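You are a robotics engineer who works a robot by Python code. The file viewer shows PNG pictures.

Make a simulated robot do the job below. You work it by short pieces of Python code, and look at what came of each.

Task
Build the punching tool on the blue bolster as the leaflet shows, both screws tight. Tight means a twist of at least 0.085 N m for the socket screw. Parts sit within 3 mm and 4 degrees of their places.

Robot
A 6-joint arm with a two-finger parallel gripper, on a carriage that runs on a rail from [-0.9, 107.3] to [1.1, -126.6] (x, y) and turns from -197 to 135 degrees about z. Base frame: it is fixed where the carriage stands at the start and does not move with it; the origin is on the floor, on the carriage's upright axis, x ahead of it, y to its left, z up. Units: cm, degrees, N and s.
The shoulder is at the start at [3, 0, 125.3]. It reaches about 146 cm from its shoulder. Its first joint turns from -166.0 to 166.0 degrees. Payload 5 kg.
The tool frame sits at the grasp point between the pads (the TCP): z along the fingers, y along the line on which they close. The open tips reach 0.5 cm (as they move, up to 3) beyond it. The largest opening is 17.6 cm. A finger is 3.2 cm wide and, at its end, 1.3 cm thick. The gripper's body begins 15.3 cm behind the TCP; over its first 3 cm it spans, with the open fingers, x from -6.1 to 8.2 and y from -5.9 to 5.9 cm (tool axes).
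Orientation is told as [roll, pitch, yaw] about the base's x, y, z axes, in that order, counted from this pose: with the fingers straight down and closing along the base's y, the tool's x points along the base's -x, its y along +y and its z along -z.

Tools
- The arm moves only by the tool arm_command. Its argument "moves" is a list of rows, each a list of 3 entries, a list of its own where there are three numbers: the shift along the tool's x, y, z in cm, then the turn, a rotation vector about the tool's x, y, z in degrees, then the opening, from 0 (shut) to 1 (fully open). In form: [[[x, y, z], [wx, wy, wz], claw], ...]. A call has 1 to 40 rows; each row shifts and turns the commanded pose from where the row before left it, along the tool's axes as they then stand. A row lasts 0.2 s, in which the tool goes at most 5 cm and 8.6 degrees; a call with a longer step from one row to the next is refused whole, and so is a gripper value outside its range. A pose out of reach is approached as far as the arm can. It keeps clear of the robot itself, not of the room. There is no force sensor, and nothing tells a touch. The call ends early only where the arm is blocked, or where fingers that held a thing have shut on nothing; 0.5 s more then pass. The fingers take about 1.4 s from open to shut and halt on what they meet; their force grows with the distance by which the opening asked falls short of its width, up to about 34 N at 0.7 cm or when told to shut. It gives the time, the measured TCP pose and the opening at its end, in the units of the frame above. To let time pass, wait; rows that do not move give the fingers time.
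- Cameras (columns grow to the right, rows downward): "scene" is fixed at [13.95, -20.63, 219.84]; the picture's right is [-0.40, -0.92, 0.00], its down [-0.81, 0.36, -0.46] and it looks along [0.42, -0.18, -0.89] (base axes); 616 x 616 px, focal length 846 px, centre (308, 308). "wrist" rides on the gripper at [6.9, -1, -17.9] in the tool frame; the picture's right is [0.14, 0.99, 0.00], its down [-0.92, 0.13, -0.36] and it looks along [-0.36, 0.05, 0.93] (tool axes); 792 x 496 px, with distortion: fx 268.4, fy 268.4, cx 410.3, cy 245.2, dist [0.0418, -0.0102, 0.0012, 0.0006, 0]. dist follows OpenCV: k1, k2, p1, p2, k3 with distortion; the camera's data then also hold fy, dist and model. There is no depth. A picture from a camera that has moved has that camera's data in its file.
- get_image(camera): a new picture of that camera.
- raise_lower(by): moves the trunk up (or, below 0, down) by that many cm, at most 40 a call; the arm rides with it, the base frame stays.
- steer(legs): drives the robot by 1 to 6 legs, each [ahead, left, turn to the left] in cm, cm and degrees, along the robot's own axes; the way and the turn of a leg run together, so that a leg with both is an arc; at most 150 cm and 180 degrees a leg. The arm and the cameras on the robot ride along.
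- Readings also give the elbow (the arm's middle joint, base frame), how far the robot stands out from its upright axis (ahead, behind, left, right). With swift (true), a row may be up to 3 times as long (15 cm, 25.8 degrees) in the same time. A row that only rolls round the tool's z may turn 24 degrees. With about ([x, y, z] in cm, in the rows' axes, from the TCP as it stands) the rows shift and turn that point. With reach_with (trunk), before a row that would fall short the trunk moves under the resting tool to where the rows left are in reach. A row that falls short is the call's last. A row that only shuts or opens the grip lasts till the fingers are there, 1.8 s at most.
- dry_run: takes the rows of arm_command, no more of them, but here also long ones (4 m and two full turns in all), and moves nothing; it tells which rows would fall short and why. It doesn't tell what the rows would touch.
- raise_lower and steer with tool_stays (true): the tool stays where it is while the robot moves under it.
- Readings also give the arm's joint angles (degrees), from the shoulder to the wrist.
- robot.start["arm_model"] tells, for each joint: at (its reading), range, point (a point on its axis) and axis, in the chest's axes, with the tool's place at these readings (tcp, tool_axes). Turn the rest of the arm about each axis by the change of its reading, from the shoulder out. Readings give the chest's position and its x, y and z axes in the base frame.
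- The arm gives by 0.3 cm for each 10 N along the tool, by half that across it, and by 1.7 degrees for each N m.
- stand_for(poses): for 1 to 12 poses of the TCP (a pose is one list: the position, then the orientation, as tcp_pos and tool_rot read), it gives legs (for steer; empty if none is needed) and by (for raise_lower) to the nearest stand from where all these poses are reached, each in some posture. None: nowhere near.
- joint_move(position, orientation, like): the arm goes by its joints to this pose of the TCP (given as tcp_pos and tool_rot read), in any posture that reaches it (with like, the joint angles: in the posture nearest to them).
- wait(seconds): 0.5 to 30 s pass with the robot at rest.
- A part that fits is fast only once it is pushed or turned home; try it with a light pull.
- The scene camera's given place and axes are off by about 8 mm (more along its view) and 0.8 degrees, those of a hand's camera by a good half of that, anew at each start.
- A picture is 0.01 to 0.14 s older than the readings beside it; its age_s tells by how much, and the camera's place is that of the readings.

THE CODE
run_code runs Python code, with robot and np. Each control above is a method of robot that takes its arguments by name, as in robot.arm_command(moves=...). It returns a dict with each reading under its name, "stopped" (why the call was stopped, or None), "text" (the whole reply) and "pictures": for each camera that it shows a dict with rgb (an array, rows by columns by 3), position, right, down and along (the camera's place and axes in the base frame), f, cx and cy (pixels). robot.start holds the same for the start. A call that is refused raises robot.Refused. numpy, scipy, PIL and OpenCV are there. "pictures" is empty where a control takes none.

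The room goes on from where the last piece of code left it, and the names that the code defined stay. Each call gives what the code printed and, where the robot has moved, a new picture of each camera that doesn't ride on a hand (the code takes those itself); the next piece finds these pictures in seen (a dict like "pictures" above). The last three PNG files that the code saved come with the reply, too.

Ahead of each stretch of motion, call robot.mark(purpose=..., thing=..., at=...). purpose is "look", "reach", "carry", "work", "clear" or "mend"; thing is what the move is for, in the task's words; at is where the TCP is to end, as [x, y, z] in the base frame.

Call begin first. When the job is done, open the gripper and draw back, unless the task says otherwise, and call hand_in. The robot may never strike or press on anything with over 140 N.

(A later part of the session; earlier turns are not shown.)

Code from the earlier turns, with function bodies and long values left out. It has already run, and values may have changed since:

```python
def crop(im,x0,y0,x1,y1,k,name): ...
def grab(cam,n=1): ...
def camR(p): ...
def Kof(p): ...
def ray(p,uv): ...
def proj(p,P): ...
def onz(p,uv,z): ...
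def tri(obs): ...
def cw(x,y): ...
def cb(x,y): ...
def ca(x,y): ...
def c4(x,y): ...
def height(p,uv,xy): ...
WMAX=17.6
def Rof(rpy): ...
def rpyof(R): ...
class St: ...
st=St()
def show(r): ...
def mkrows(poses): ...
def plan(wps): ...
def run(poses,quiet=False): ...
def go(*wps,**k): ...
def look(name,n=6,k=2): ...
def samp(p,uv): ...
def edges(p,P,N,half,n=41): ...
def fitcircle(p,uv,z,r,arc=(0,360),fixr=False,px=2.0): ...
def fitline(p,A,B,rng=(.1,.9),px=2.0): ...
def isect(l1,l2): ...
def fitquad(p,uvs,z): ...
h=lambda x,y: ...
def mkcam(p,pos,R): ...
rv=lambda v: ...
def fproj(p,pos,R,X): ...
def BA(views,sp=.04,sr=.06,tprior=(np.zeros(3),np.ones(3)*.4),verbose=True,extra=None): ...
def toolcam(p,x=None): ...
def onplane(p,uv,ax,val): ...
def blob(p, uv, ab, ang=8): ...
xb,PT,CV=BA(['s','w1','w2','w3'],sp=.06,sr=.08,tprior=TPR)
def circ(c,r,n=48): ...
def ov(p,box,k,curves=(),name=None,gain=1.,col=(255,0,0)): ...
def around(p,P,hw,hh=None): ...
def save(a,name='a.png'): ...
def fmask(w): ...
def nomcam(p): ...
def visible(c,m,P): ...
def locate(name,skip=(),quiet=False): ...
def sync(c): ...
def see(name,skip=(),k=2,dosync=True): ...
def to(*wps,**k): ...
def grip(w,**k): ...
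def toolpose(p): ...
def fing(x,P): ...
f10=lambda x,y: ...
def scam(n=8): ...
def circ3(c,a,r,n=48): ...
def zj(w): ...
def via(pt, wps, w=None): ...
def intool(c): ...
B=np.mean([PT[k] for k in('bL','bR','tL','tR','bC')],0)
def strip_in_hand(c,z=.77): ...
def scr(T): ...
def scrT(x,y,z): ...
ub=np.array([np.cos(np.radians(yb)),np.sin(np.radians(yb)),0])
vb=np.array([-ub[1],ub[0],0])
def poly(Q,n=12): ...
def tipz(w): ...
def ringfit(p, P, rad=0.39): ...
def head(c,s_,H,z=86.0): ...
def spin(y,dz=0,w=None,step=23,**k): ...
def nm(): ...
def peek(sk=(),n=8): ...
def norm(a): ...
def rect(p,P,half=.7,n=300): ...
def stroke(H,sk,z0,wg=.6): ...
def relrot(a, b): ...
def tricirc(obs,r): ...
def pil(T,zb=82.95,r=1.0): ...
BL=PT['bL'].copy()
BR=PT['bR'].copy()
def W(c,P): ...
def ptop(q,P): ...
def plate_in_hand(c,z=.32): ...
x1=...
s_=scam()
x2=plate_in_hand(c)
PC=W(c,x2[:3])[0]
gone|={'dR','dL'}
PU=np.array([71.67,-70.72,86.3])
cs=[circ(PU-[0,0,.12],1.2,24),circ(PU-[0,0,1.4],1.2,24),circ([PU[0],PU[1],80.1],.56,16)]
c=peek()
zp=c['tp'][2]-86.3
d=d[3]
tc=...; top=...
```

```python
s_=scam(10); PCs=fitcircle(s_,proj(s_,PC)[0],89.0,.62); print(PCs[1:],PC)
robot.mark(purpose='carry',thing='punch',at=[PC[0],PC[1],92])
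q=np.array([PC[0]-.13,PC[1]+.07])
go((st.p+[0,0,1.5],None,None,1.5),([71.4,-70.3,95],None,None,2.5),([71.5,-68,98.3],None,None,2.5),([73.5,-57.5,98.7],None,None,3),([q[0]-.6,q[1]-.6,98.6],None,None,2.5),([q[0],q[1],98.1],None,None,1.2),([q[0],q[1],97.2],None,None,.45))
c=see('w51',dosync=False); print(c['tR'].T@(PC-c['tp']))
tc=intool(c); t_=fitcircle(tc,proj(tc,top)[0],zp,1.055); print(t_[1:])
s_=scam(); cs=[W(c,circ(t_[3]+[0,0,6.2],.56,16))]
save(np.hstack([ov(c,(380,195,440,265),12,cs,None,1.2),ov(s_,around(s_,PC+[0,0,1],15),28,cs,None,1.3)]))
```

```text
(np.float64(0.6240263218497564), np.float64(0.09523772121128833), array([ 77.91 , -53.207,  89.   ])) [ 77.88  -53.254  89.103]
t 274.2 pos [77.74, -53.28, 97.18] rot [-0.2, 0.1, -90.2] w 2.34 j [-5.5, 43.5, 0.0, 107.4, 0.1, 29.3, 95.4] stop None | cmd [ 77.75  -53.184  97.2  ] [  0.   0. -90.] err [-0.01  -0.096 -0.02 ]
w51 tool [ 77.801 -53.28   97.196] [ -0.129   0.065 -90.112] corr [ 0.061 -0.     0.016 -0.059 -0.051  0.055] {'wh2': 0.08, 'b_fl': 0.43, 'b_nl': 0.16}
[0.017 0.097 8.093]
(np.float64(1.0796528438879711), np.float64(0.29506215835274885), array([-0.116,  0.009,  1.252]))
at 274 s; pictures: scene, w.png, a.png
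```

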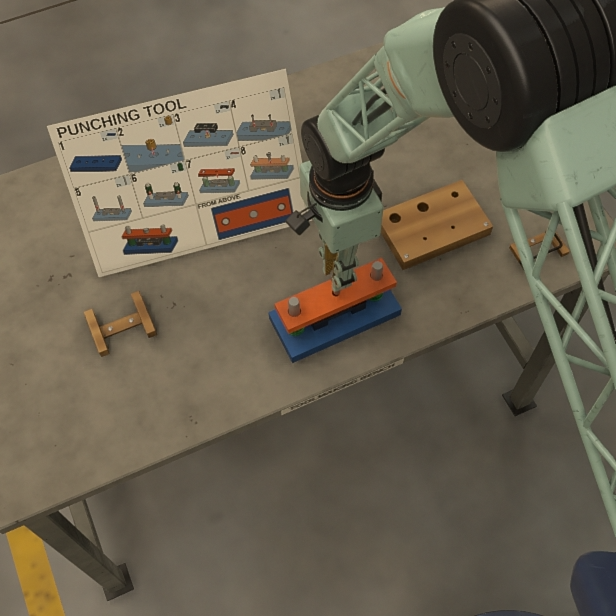

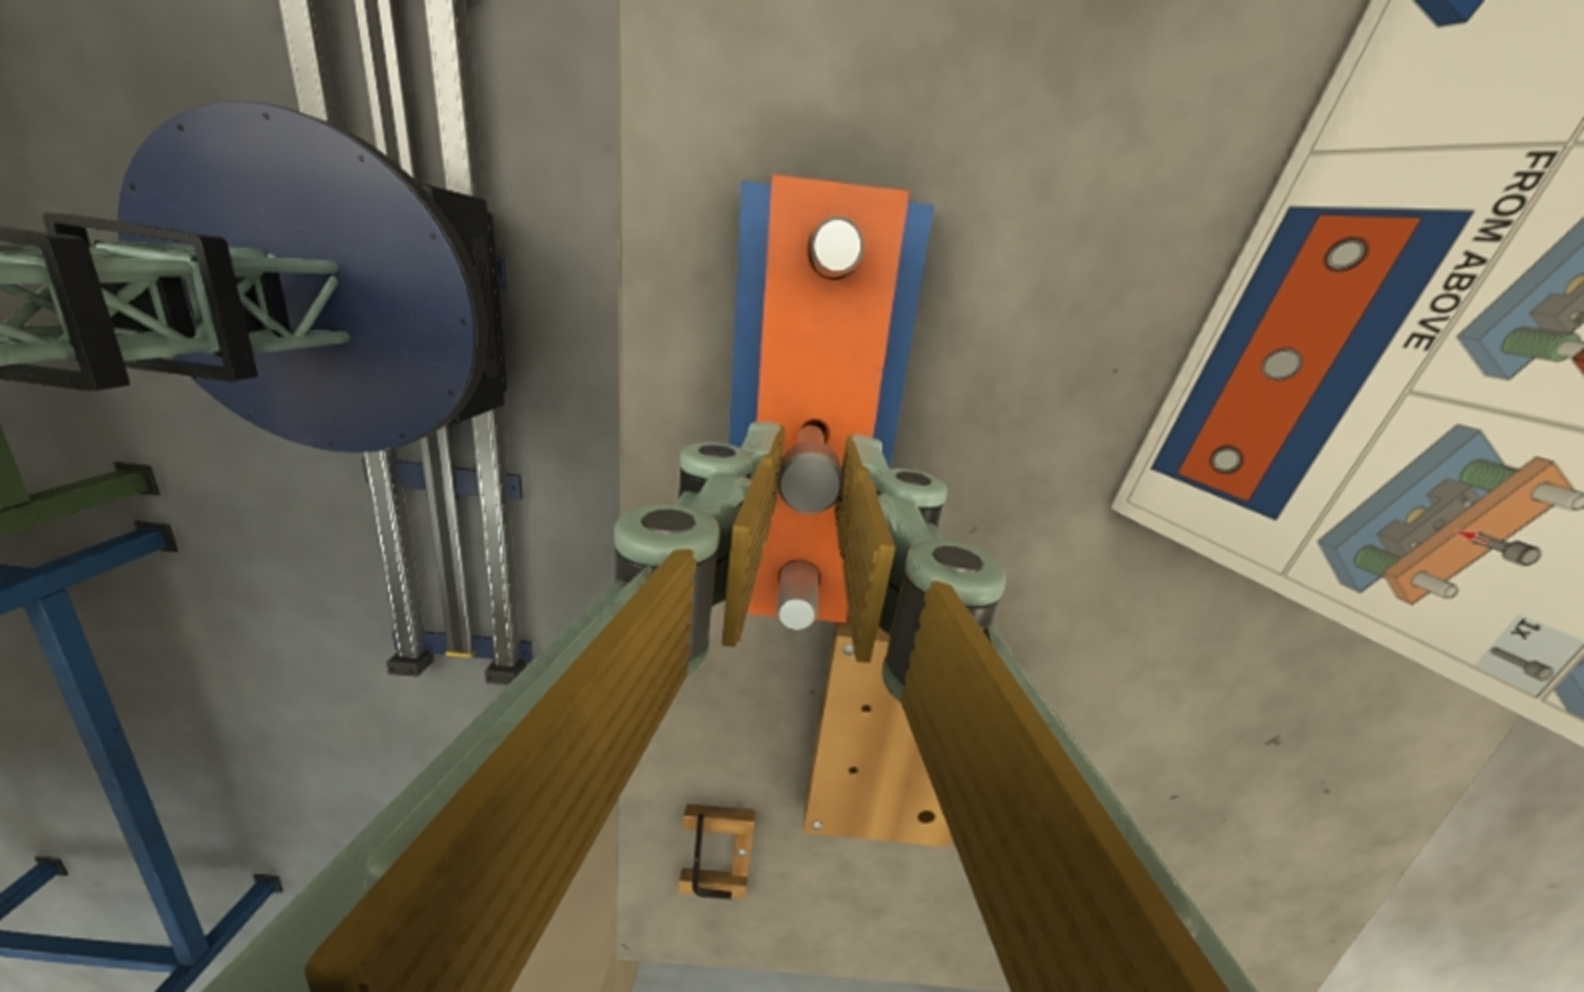

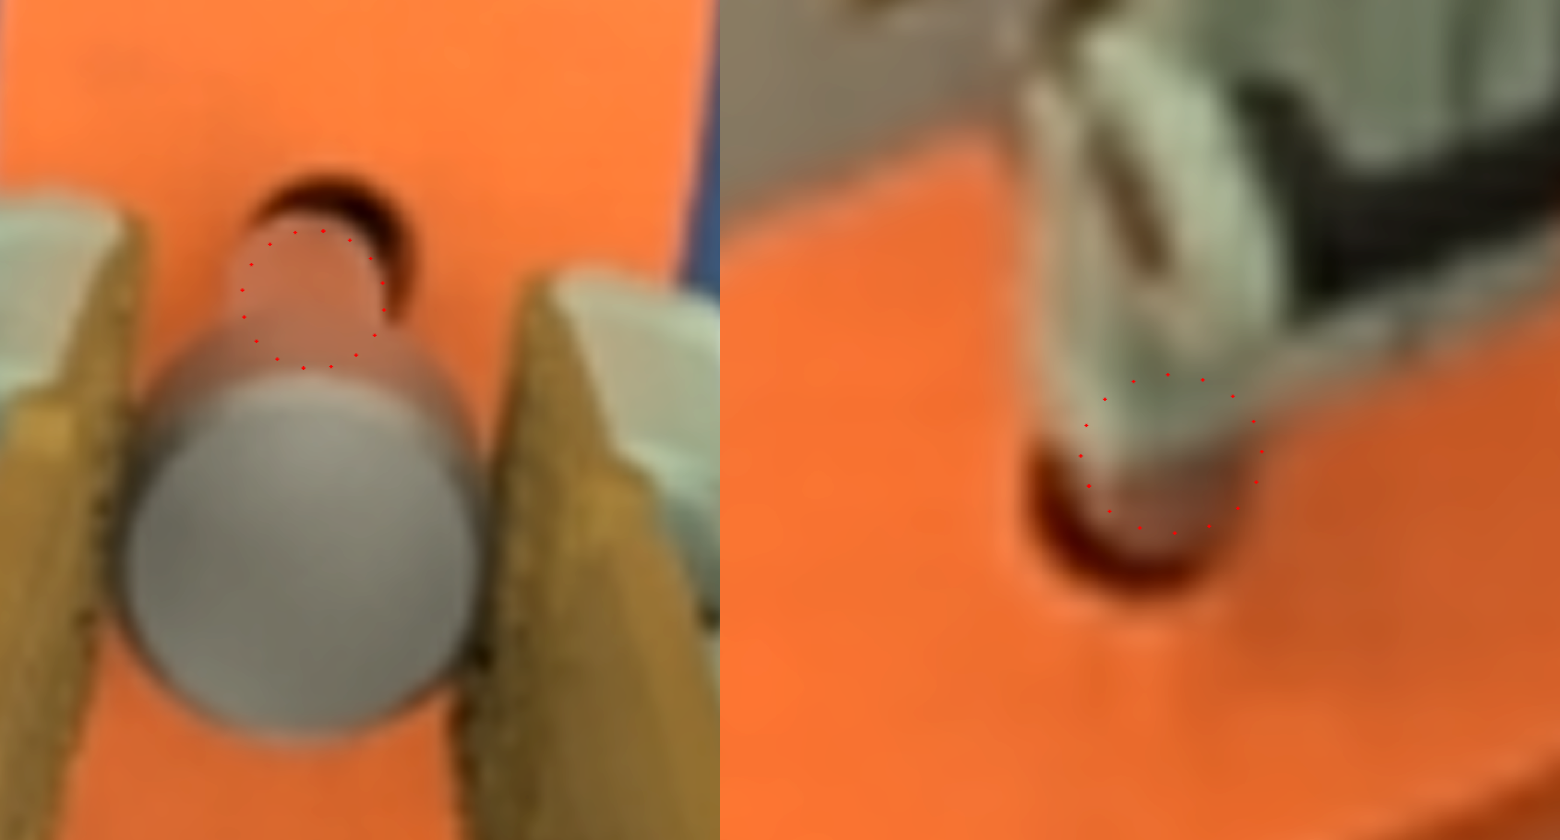

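```python
go((st.p+[.14,.04,-.4],None,None,.15))
c=peek(); print(c['tR'].T@(PC-c['tp']))
s_=scam(); cs=[W(c,circ([-.02,-.06,7.45],.6,16))]
save(np.hstack([ov(c,(380,195,440,265),12,cs,None,1.2),ov(s_,around(s_,PC+[0,0,1],15),28,cs,None,1.3)]))
```

```text
t 275.3 pos [78.05, -53.03, 96.73] rot [-0.1, 0.0, -90.1] w 2.34 j [-5.6, 43.8, 0.0, 107.2, 0.1, 29.1, 95.5] stop None | cmd [ 77.89  -53.144  96.8  ] [  0.   0. -90.] err [ 0.16   0.114 -0.07 ]
v156 [ 78.005 -53.199  96.767] [ -0.131  -0.057 -90.1  ] lag -0.1 cam -0.098 3
[-0.048 -0.107  7.665]
at 275 s; pictures: scene, a.png
```

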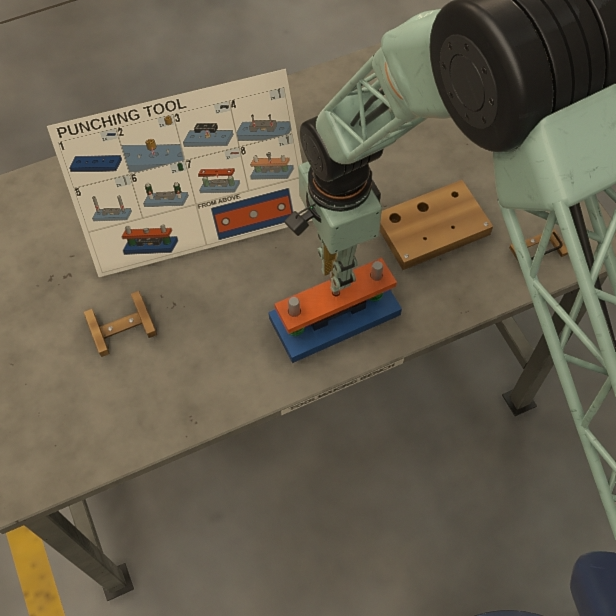

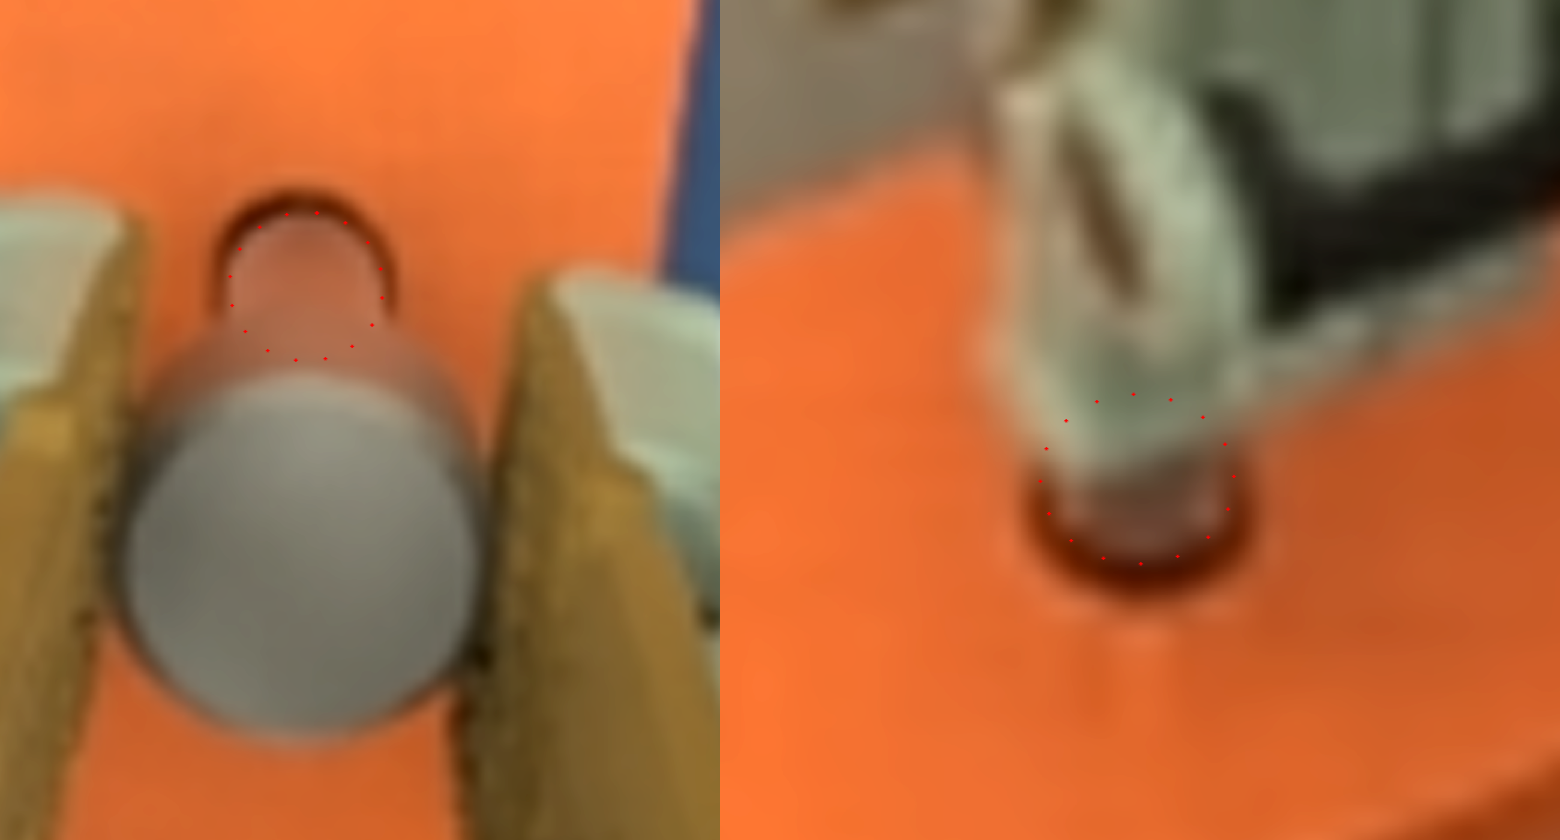

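```python
robot.mark(purpose='work',thing='punch',at=[PC[0],PC[1],92.05])
ok=True
for z,s in((95.9,.3),(93.0,.6),(92.08,.25)):
    go(([77.84,-53.14,z],None,None,s)); c=peek(); tc=intool(c); t2=fitcircle(tc,proj(tc,top)[0],zp,1.055); print(t2[1:])
    if c['tp'][2]-z>.17: ok=False;print('resists');break
s_=scam()
save(np.hstack([ov(c,(370,195,450,275),10,[],None,1.2),ov(s_,around(s_,PC+[0,0,1],40),10,[],None,1.3)]))
```

```text
t 276.5 pos [78.04, -53.14, 95.7] rot [-0.2, 0.0, -90.1] w 2.34 j [-5.6, 44.6, 0.0, 107.3, 0.1, 28.3, 95.6] stop None | cmd [ 77.84 -53.14  95.9 ] [  0.   0. -90.] err [ 0.2  0.  -0.2]
v157 [ 77.982 -53.186  95.758] [ -0.205   0.008 -90.111] lag -0.111 cam -0.071 3
(np.float64(1.0854862371002514), np.float64(0.22639386352019858), array([-0.123,  0.009,  1.252]))
t 277.9 pos [77.98, -53.2, 92.8] rot [-0.2, 0.1, -90.2] w 2.34 j [-5.5, 46.7, 0.0, 107.5, 0.2, 26.0, 95.4] stop None | cmd [ 77.84 -53.14  93.  ] [  0.   0. -90.] err [ 0.14 -0.06 -0.2 ]
v158 [ 77.937 -53.225  92.853] [ -0.201   0.06  -90.147] lag -0.147 cam -0.131 3
(np.float64(1.0599898788332778), np.float64(0.13944005492751294), array([-0.089,  0.009,  1.252]))
t 279.1 pos [77.97, -53.22, 92.15] rot [-0.2, 0.0, -90.2] w 2.34 j [-5.6, 47.3, 0.0, 107.5, 0.1, 25.4, 95.5] stop None | cmd [ 77.84 -53.14  92.08] [  0.   0. -90.] err [ 0.13 -0.08  0.07]
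v159 [ 77.947 -53.245  92.178] [ -0.228   0.028 -90.151] lag -0.151 cam -0.093 3
(np.float64(1.0650770519637085), np.float64(0.17004311573114608), array([-0.099,  0.005,  1.252]))
at 279 s; pictures: scene, a.png
```

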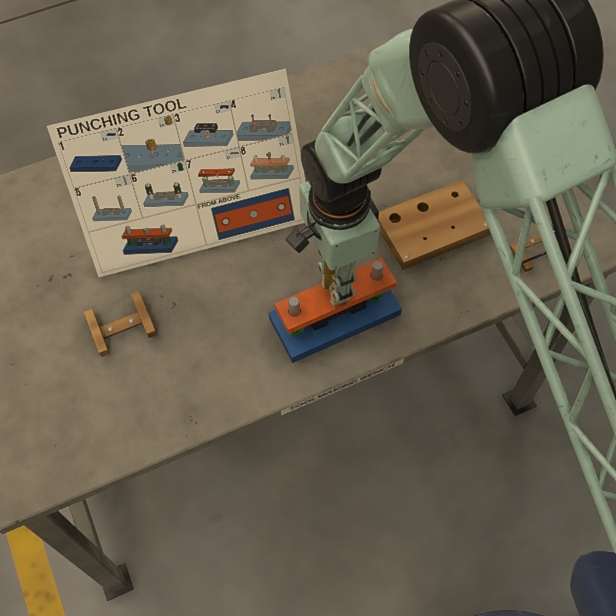

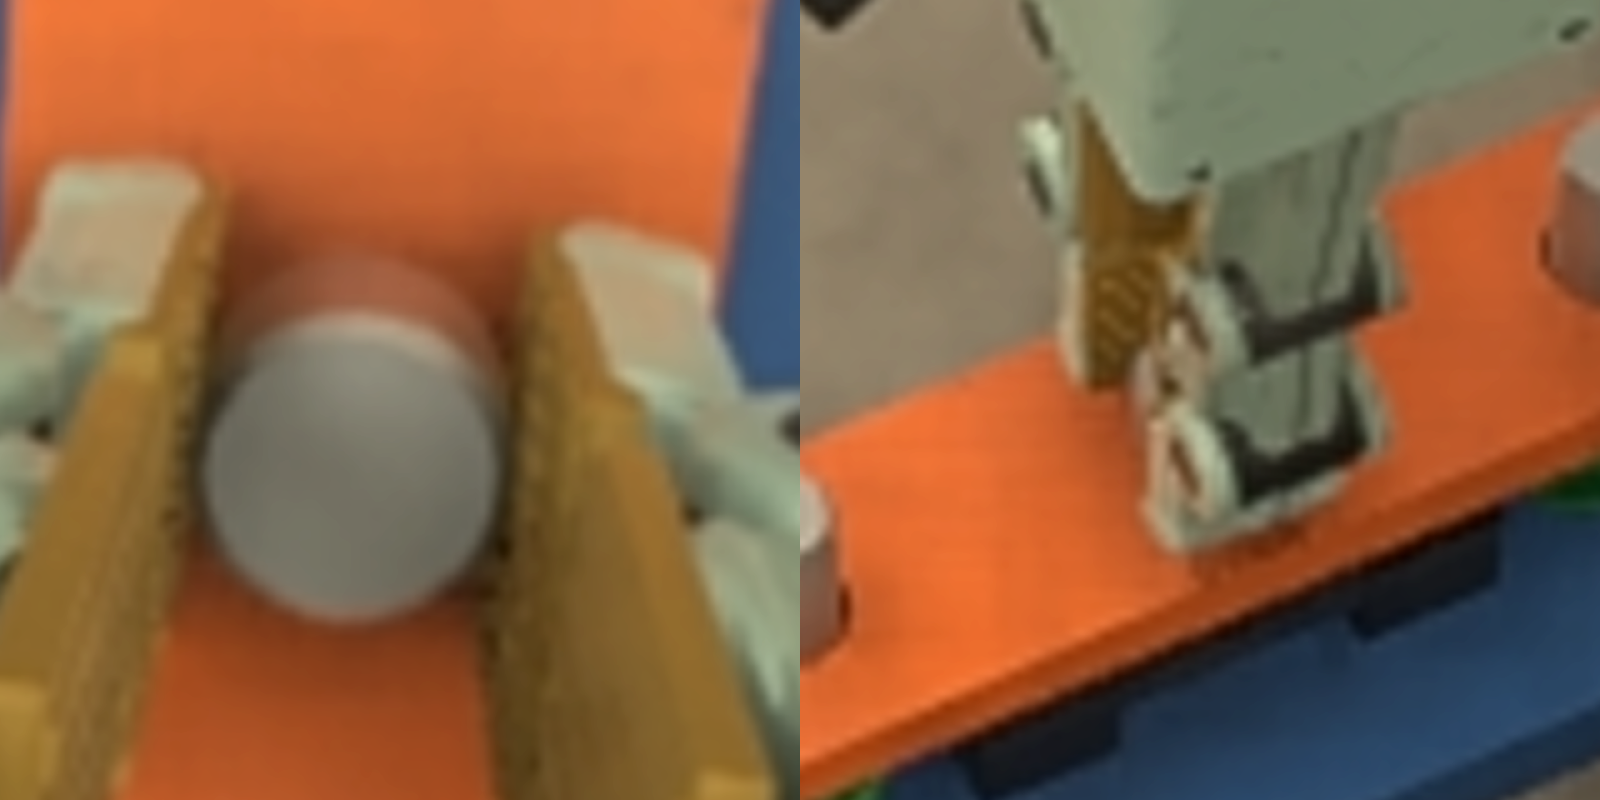

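```python
robot.mark(purpose='clear',thing='punch',at=[PC[0],PC[1],92.2])
grip(4.0); c=peek()
u,rr,e,X=fitcircle(c,proj(c,[PC[0],PC[1],90.7])[0],90.7,1.055); print(rr,e,X,height(c,u,[77.91,-53.25]))
uP=u;cP=c
ov(c,(370,195,450,275),10,[],'a.png',1.2);
```

```text
t 279.6 pos [77.97, -53.22, 92.15] rot [-0.2, 0.0, -90.1] w 4.01 j [-5.6, 47.3, 0.0, 107.5, 0.1, 25.4, 95.5] stop None | cmd [ 77.84 -53.14  92.08] [  0.   0. -90.] err [ 0.13 -0.08  0.07]
v160 [ 77.953 -53.244  92.167] [ -0.211   0.011 -90.151] lag -0.151 cam -0.092 4
1.0677682925498995 0.1673466146041902 [ 77.905 -53.314  90.7  ] [ 77.9   -53.251  90.872]
at 280 s; pictures: scene, a.png
```

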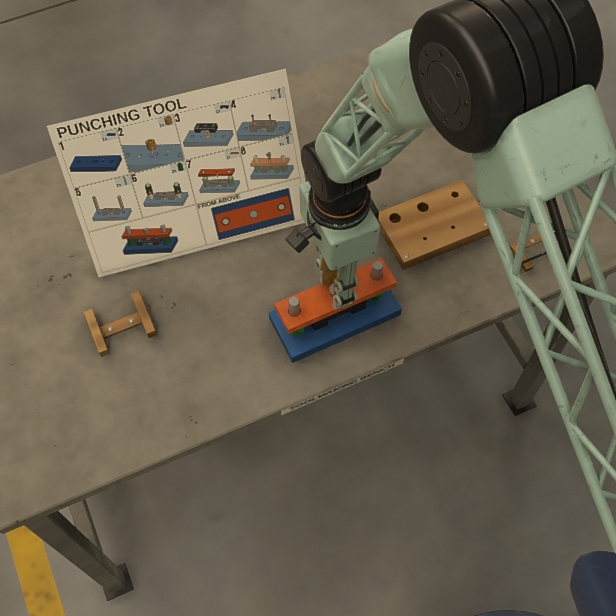

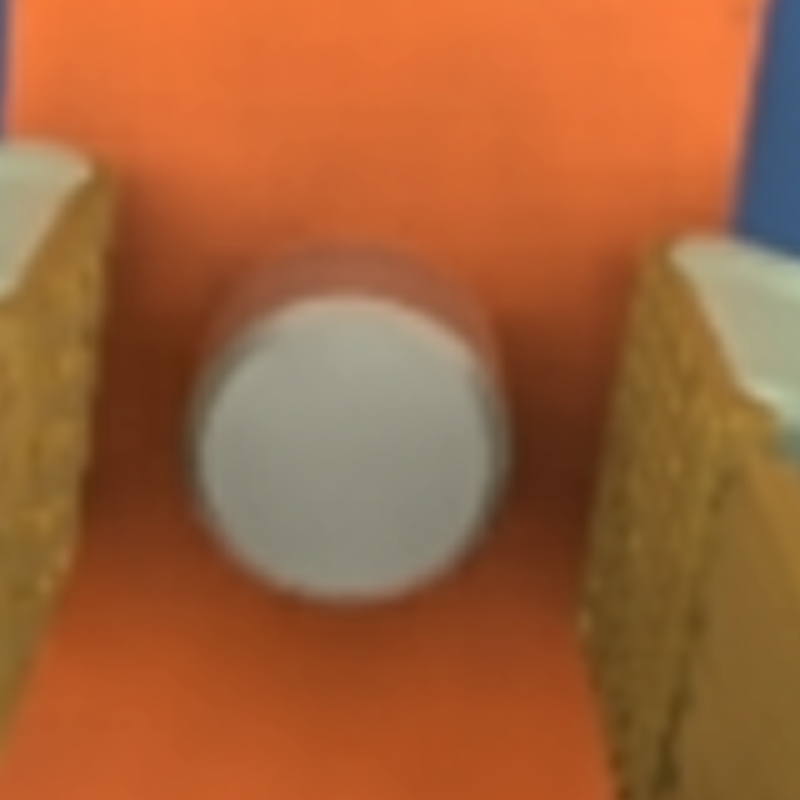

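```python
robot.mark(purpose='clear',thing='punching tool',at=[57,-61,100])
go(([st.p[0],st.p[1],96],None,None,2),([st.p[0]-2,st.p[1]-.7,98.8],None,None,3.6),([57,-61,100],None,WMAX,4))
c=see('w52',dosync=False); s_=scam(10)
def both(P,r):
    o=[]
    for q in(c,s_):
        u,rr,e,X=fitcircle(q,proj(q,P)[0],P[2],r); o.append((q,u))
    return tri(o)
print('punch',both([77.9,-53.24,90.65],1.055)); print('pillars',both([BL[0],BL[1],92.45],.825),both([BR[0],BR[1],92.45],.825),BL,BR)
PQ=[np.array([B[0],B[1],89.07])+a*ub+b_*vb for a,b_ in[(-10.5,2.8),(10.5,2.8),(10.5,-2.8),(-10.5,-2.8)]]
cs=poly(PQ,25)+[circ([B[0],B[1],89.07],1.2,20),circ([B[0],B[1],90.6],1.055,20)]
ov(c,around(c,B+[0,0,4],80,110),6,cs,'a.png',1.3); ov(s_,around(s_,B+[0,0,4],80,65),8,cs,'b.png',1.3);
```

```text
t 281.9 pos [57.04, -60.87, 99.97] rot [0.6, 0.2, -90.1] w 17.58 j [0.7, 32.0, 0.0, 134.9, 0.7, 12.4, 88.5] stop None | cmd [ 57. -61. 100.] [  0.   0. -90.] err [ 0.04  0.13 -0.03]
w52 tool [ 57.118 -60.97   99.93 ] [  0.681   0.112 -90.029] corr [ 0.078 -0.1   -0.04  -0.117 -0.034  0.036] {'wh2': 0.15, 'b_nl': 0.13}
punch (array([ 77.835, -53.21 ,  90.759]), [array([-0.4, -0.5]), array([ 0.1, -0.3])])
pillars (array([ 77.644, -45.231,  92.52 ]), [array([0., 0.]), array([-0.,  0.])]) (array([ 78.208, -61.196,  92.493]), [array([-0. ,  0.1]), array([-0.,  0.])]) [ 77.614 -45.221  82.35 ] [ 78.149 -61.216  82.362]
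at 282 s; pictures: scene, w.png, a.png, b.png
```

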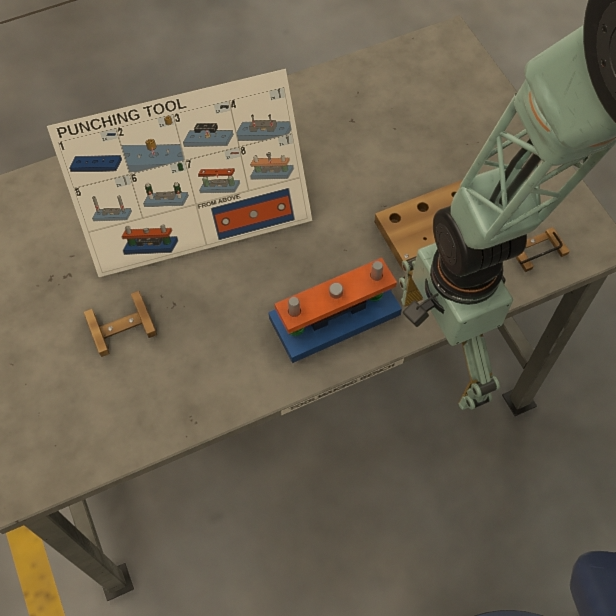

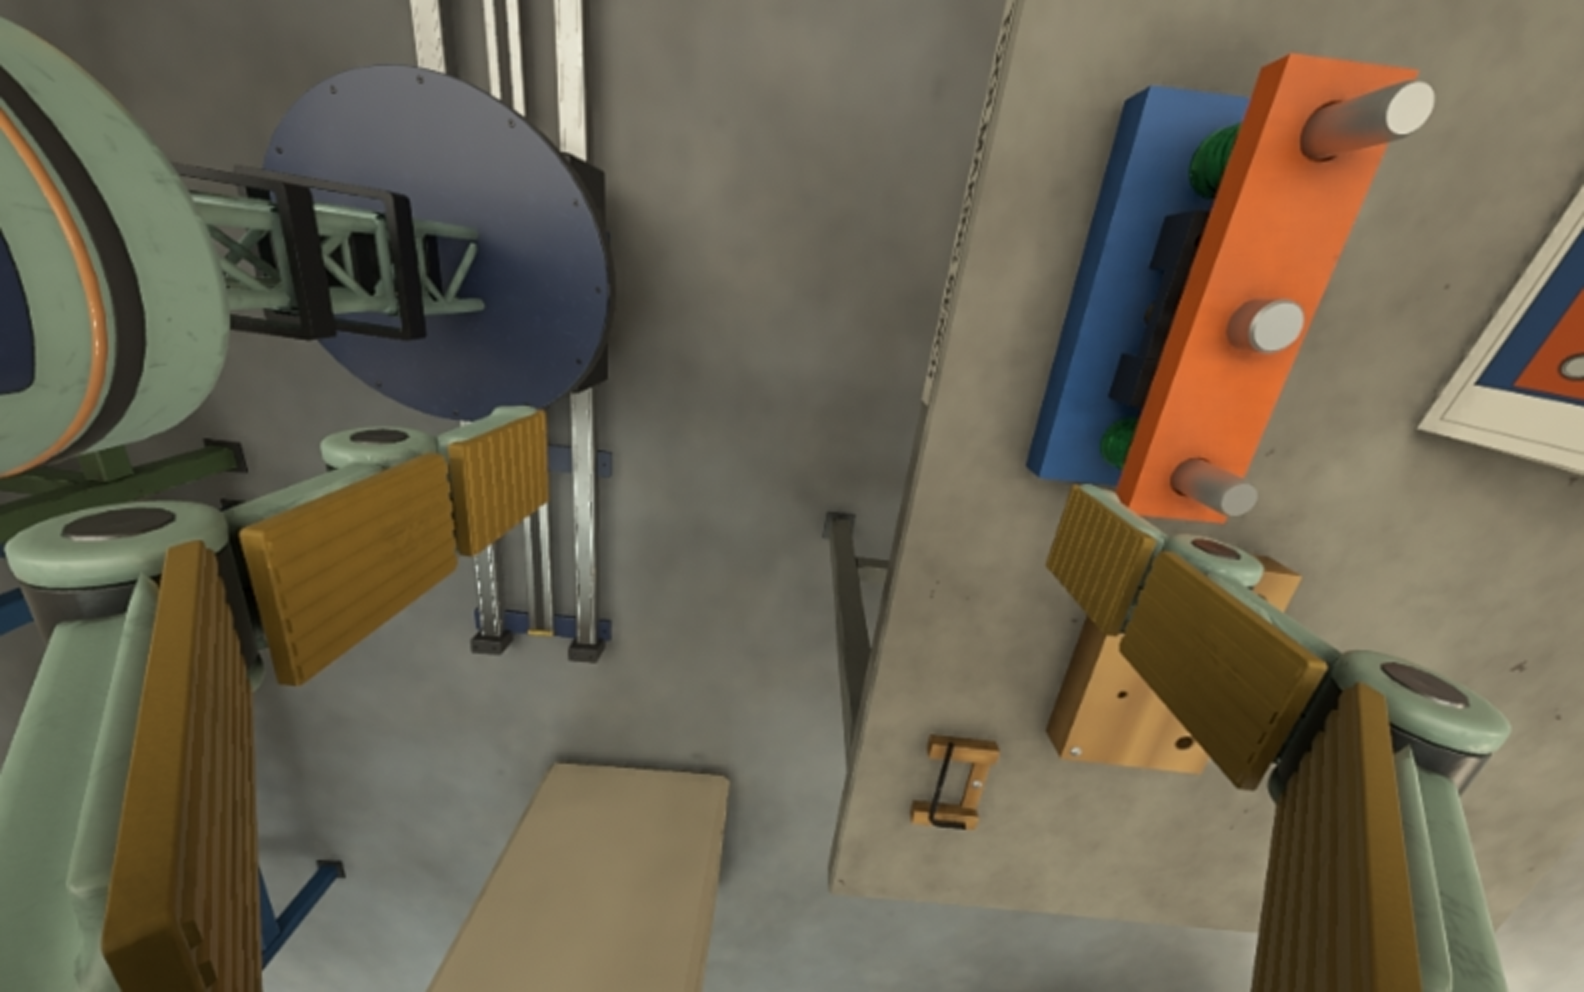

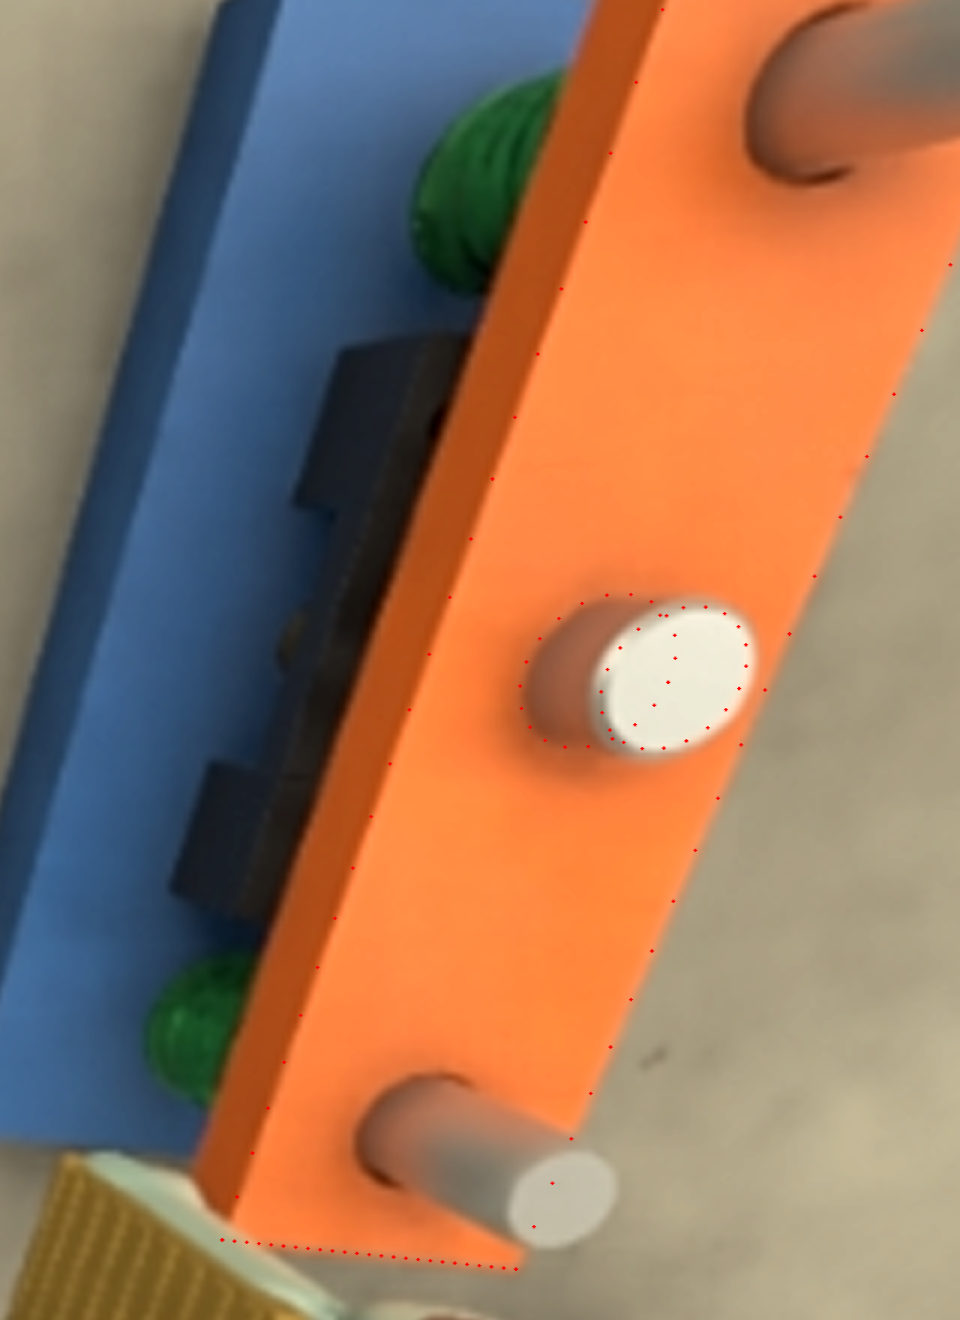

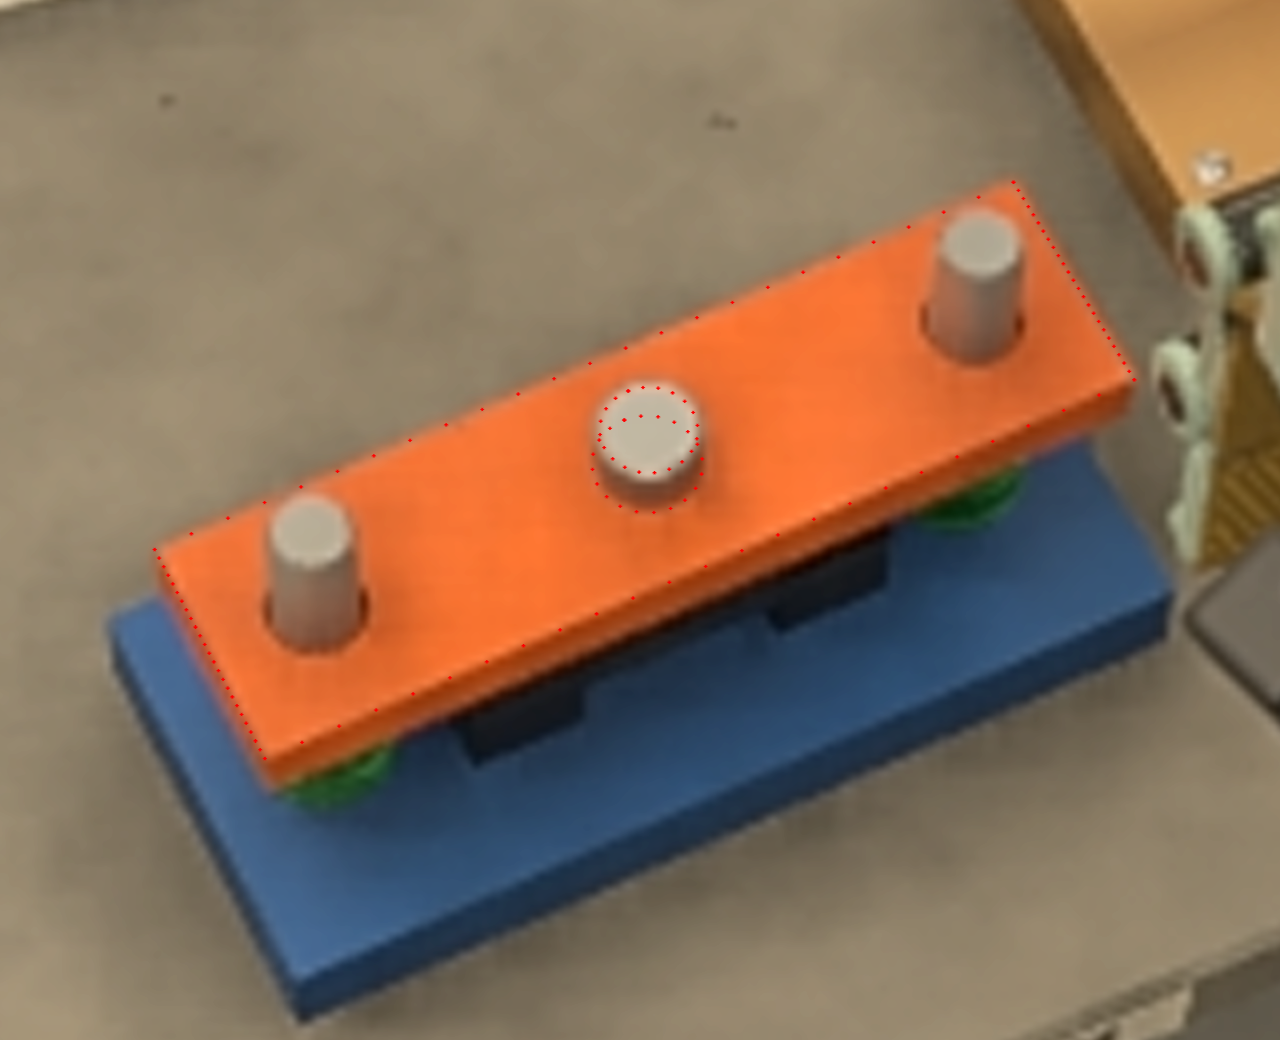

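Request:
hand_in()

```text
Handed in.
```

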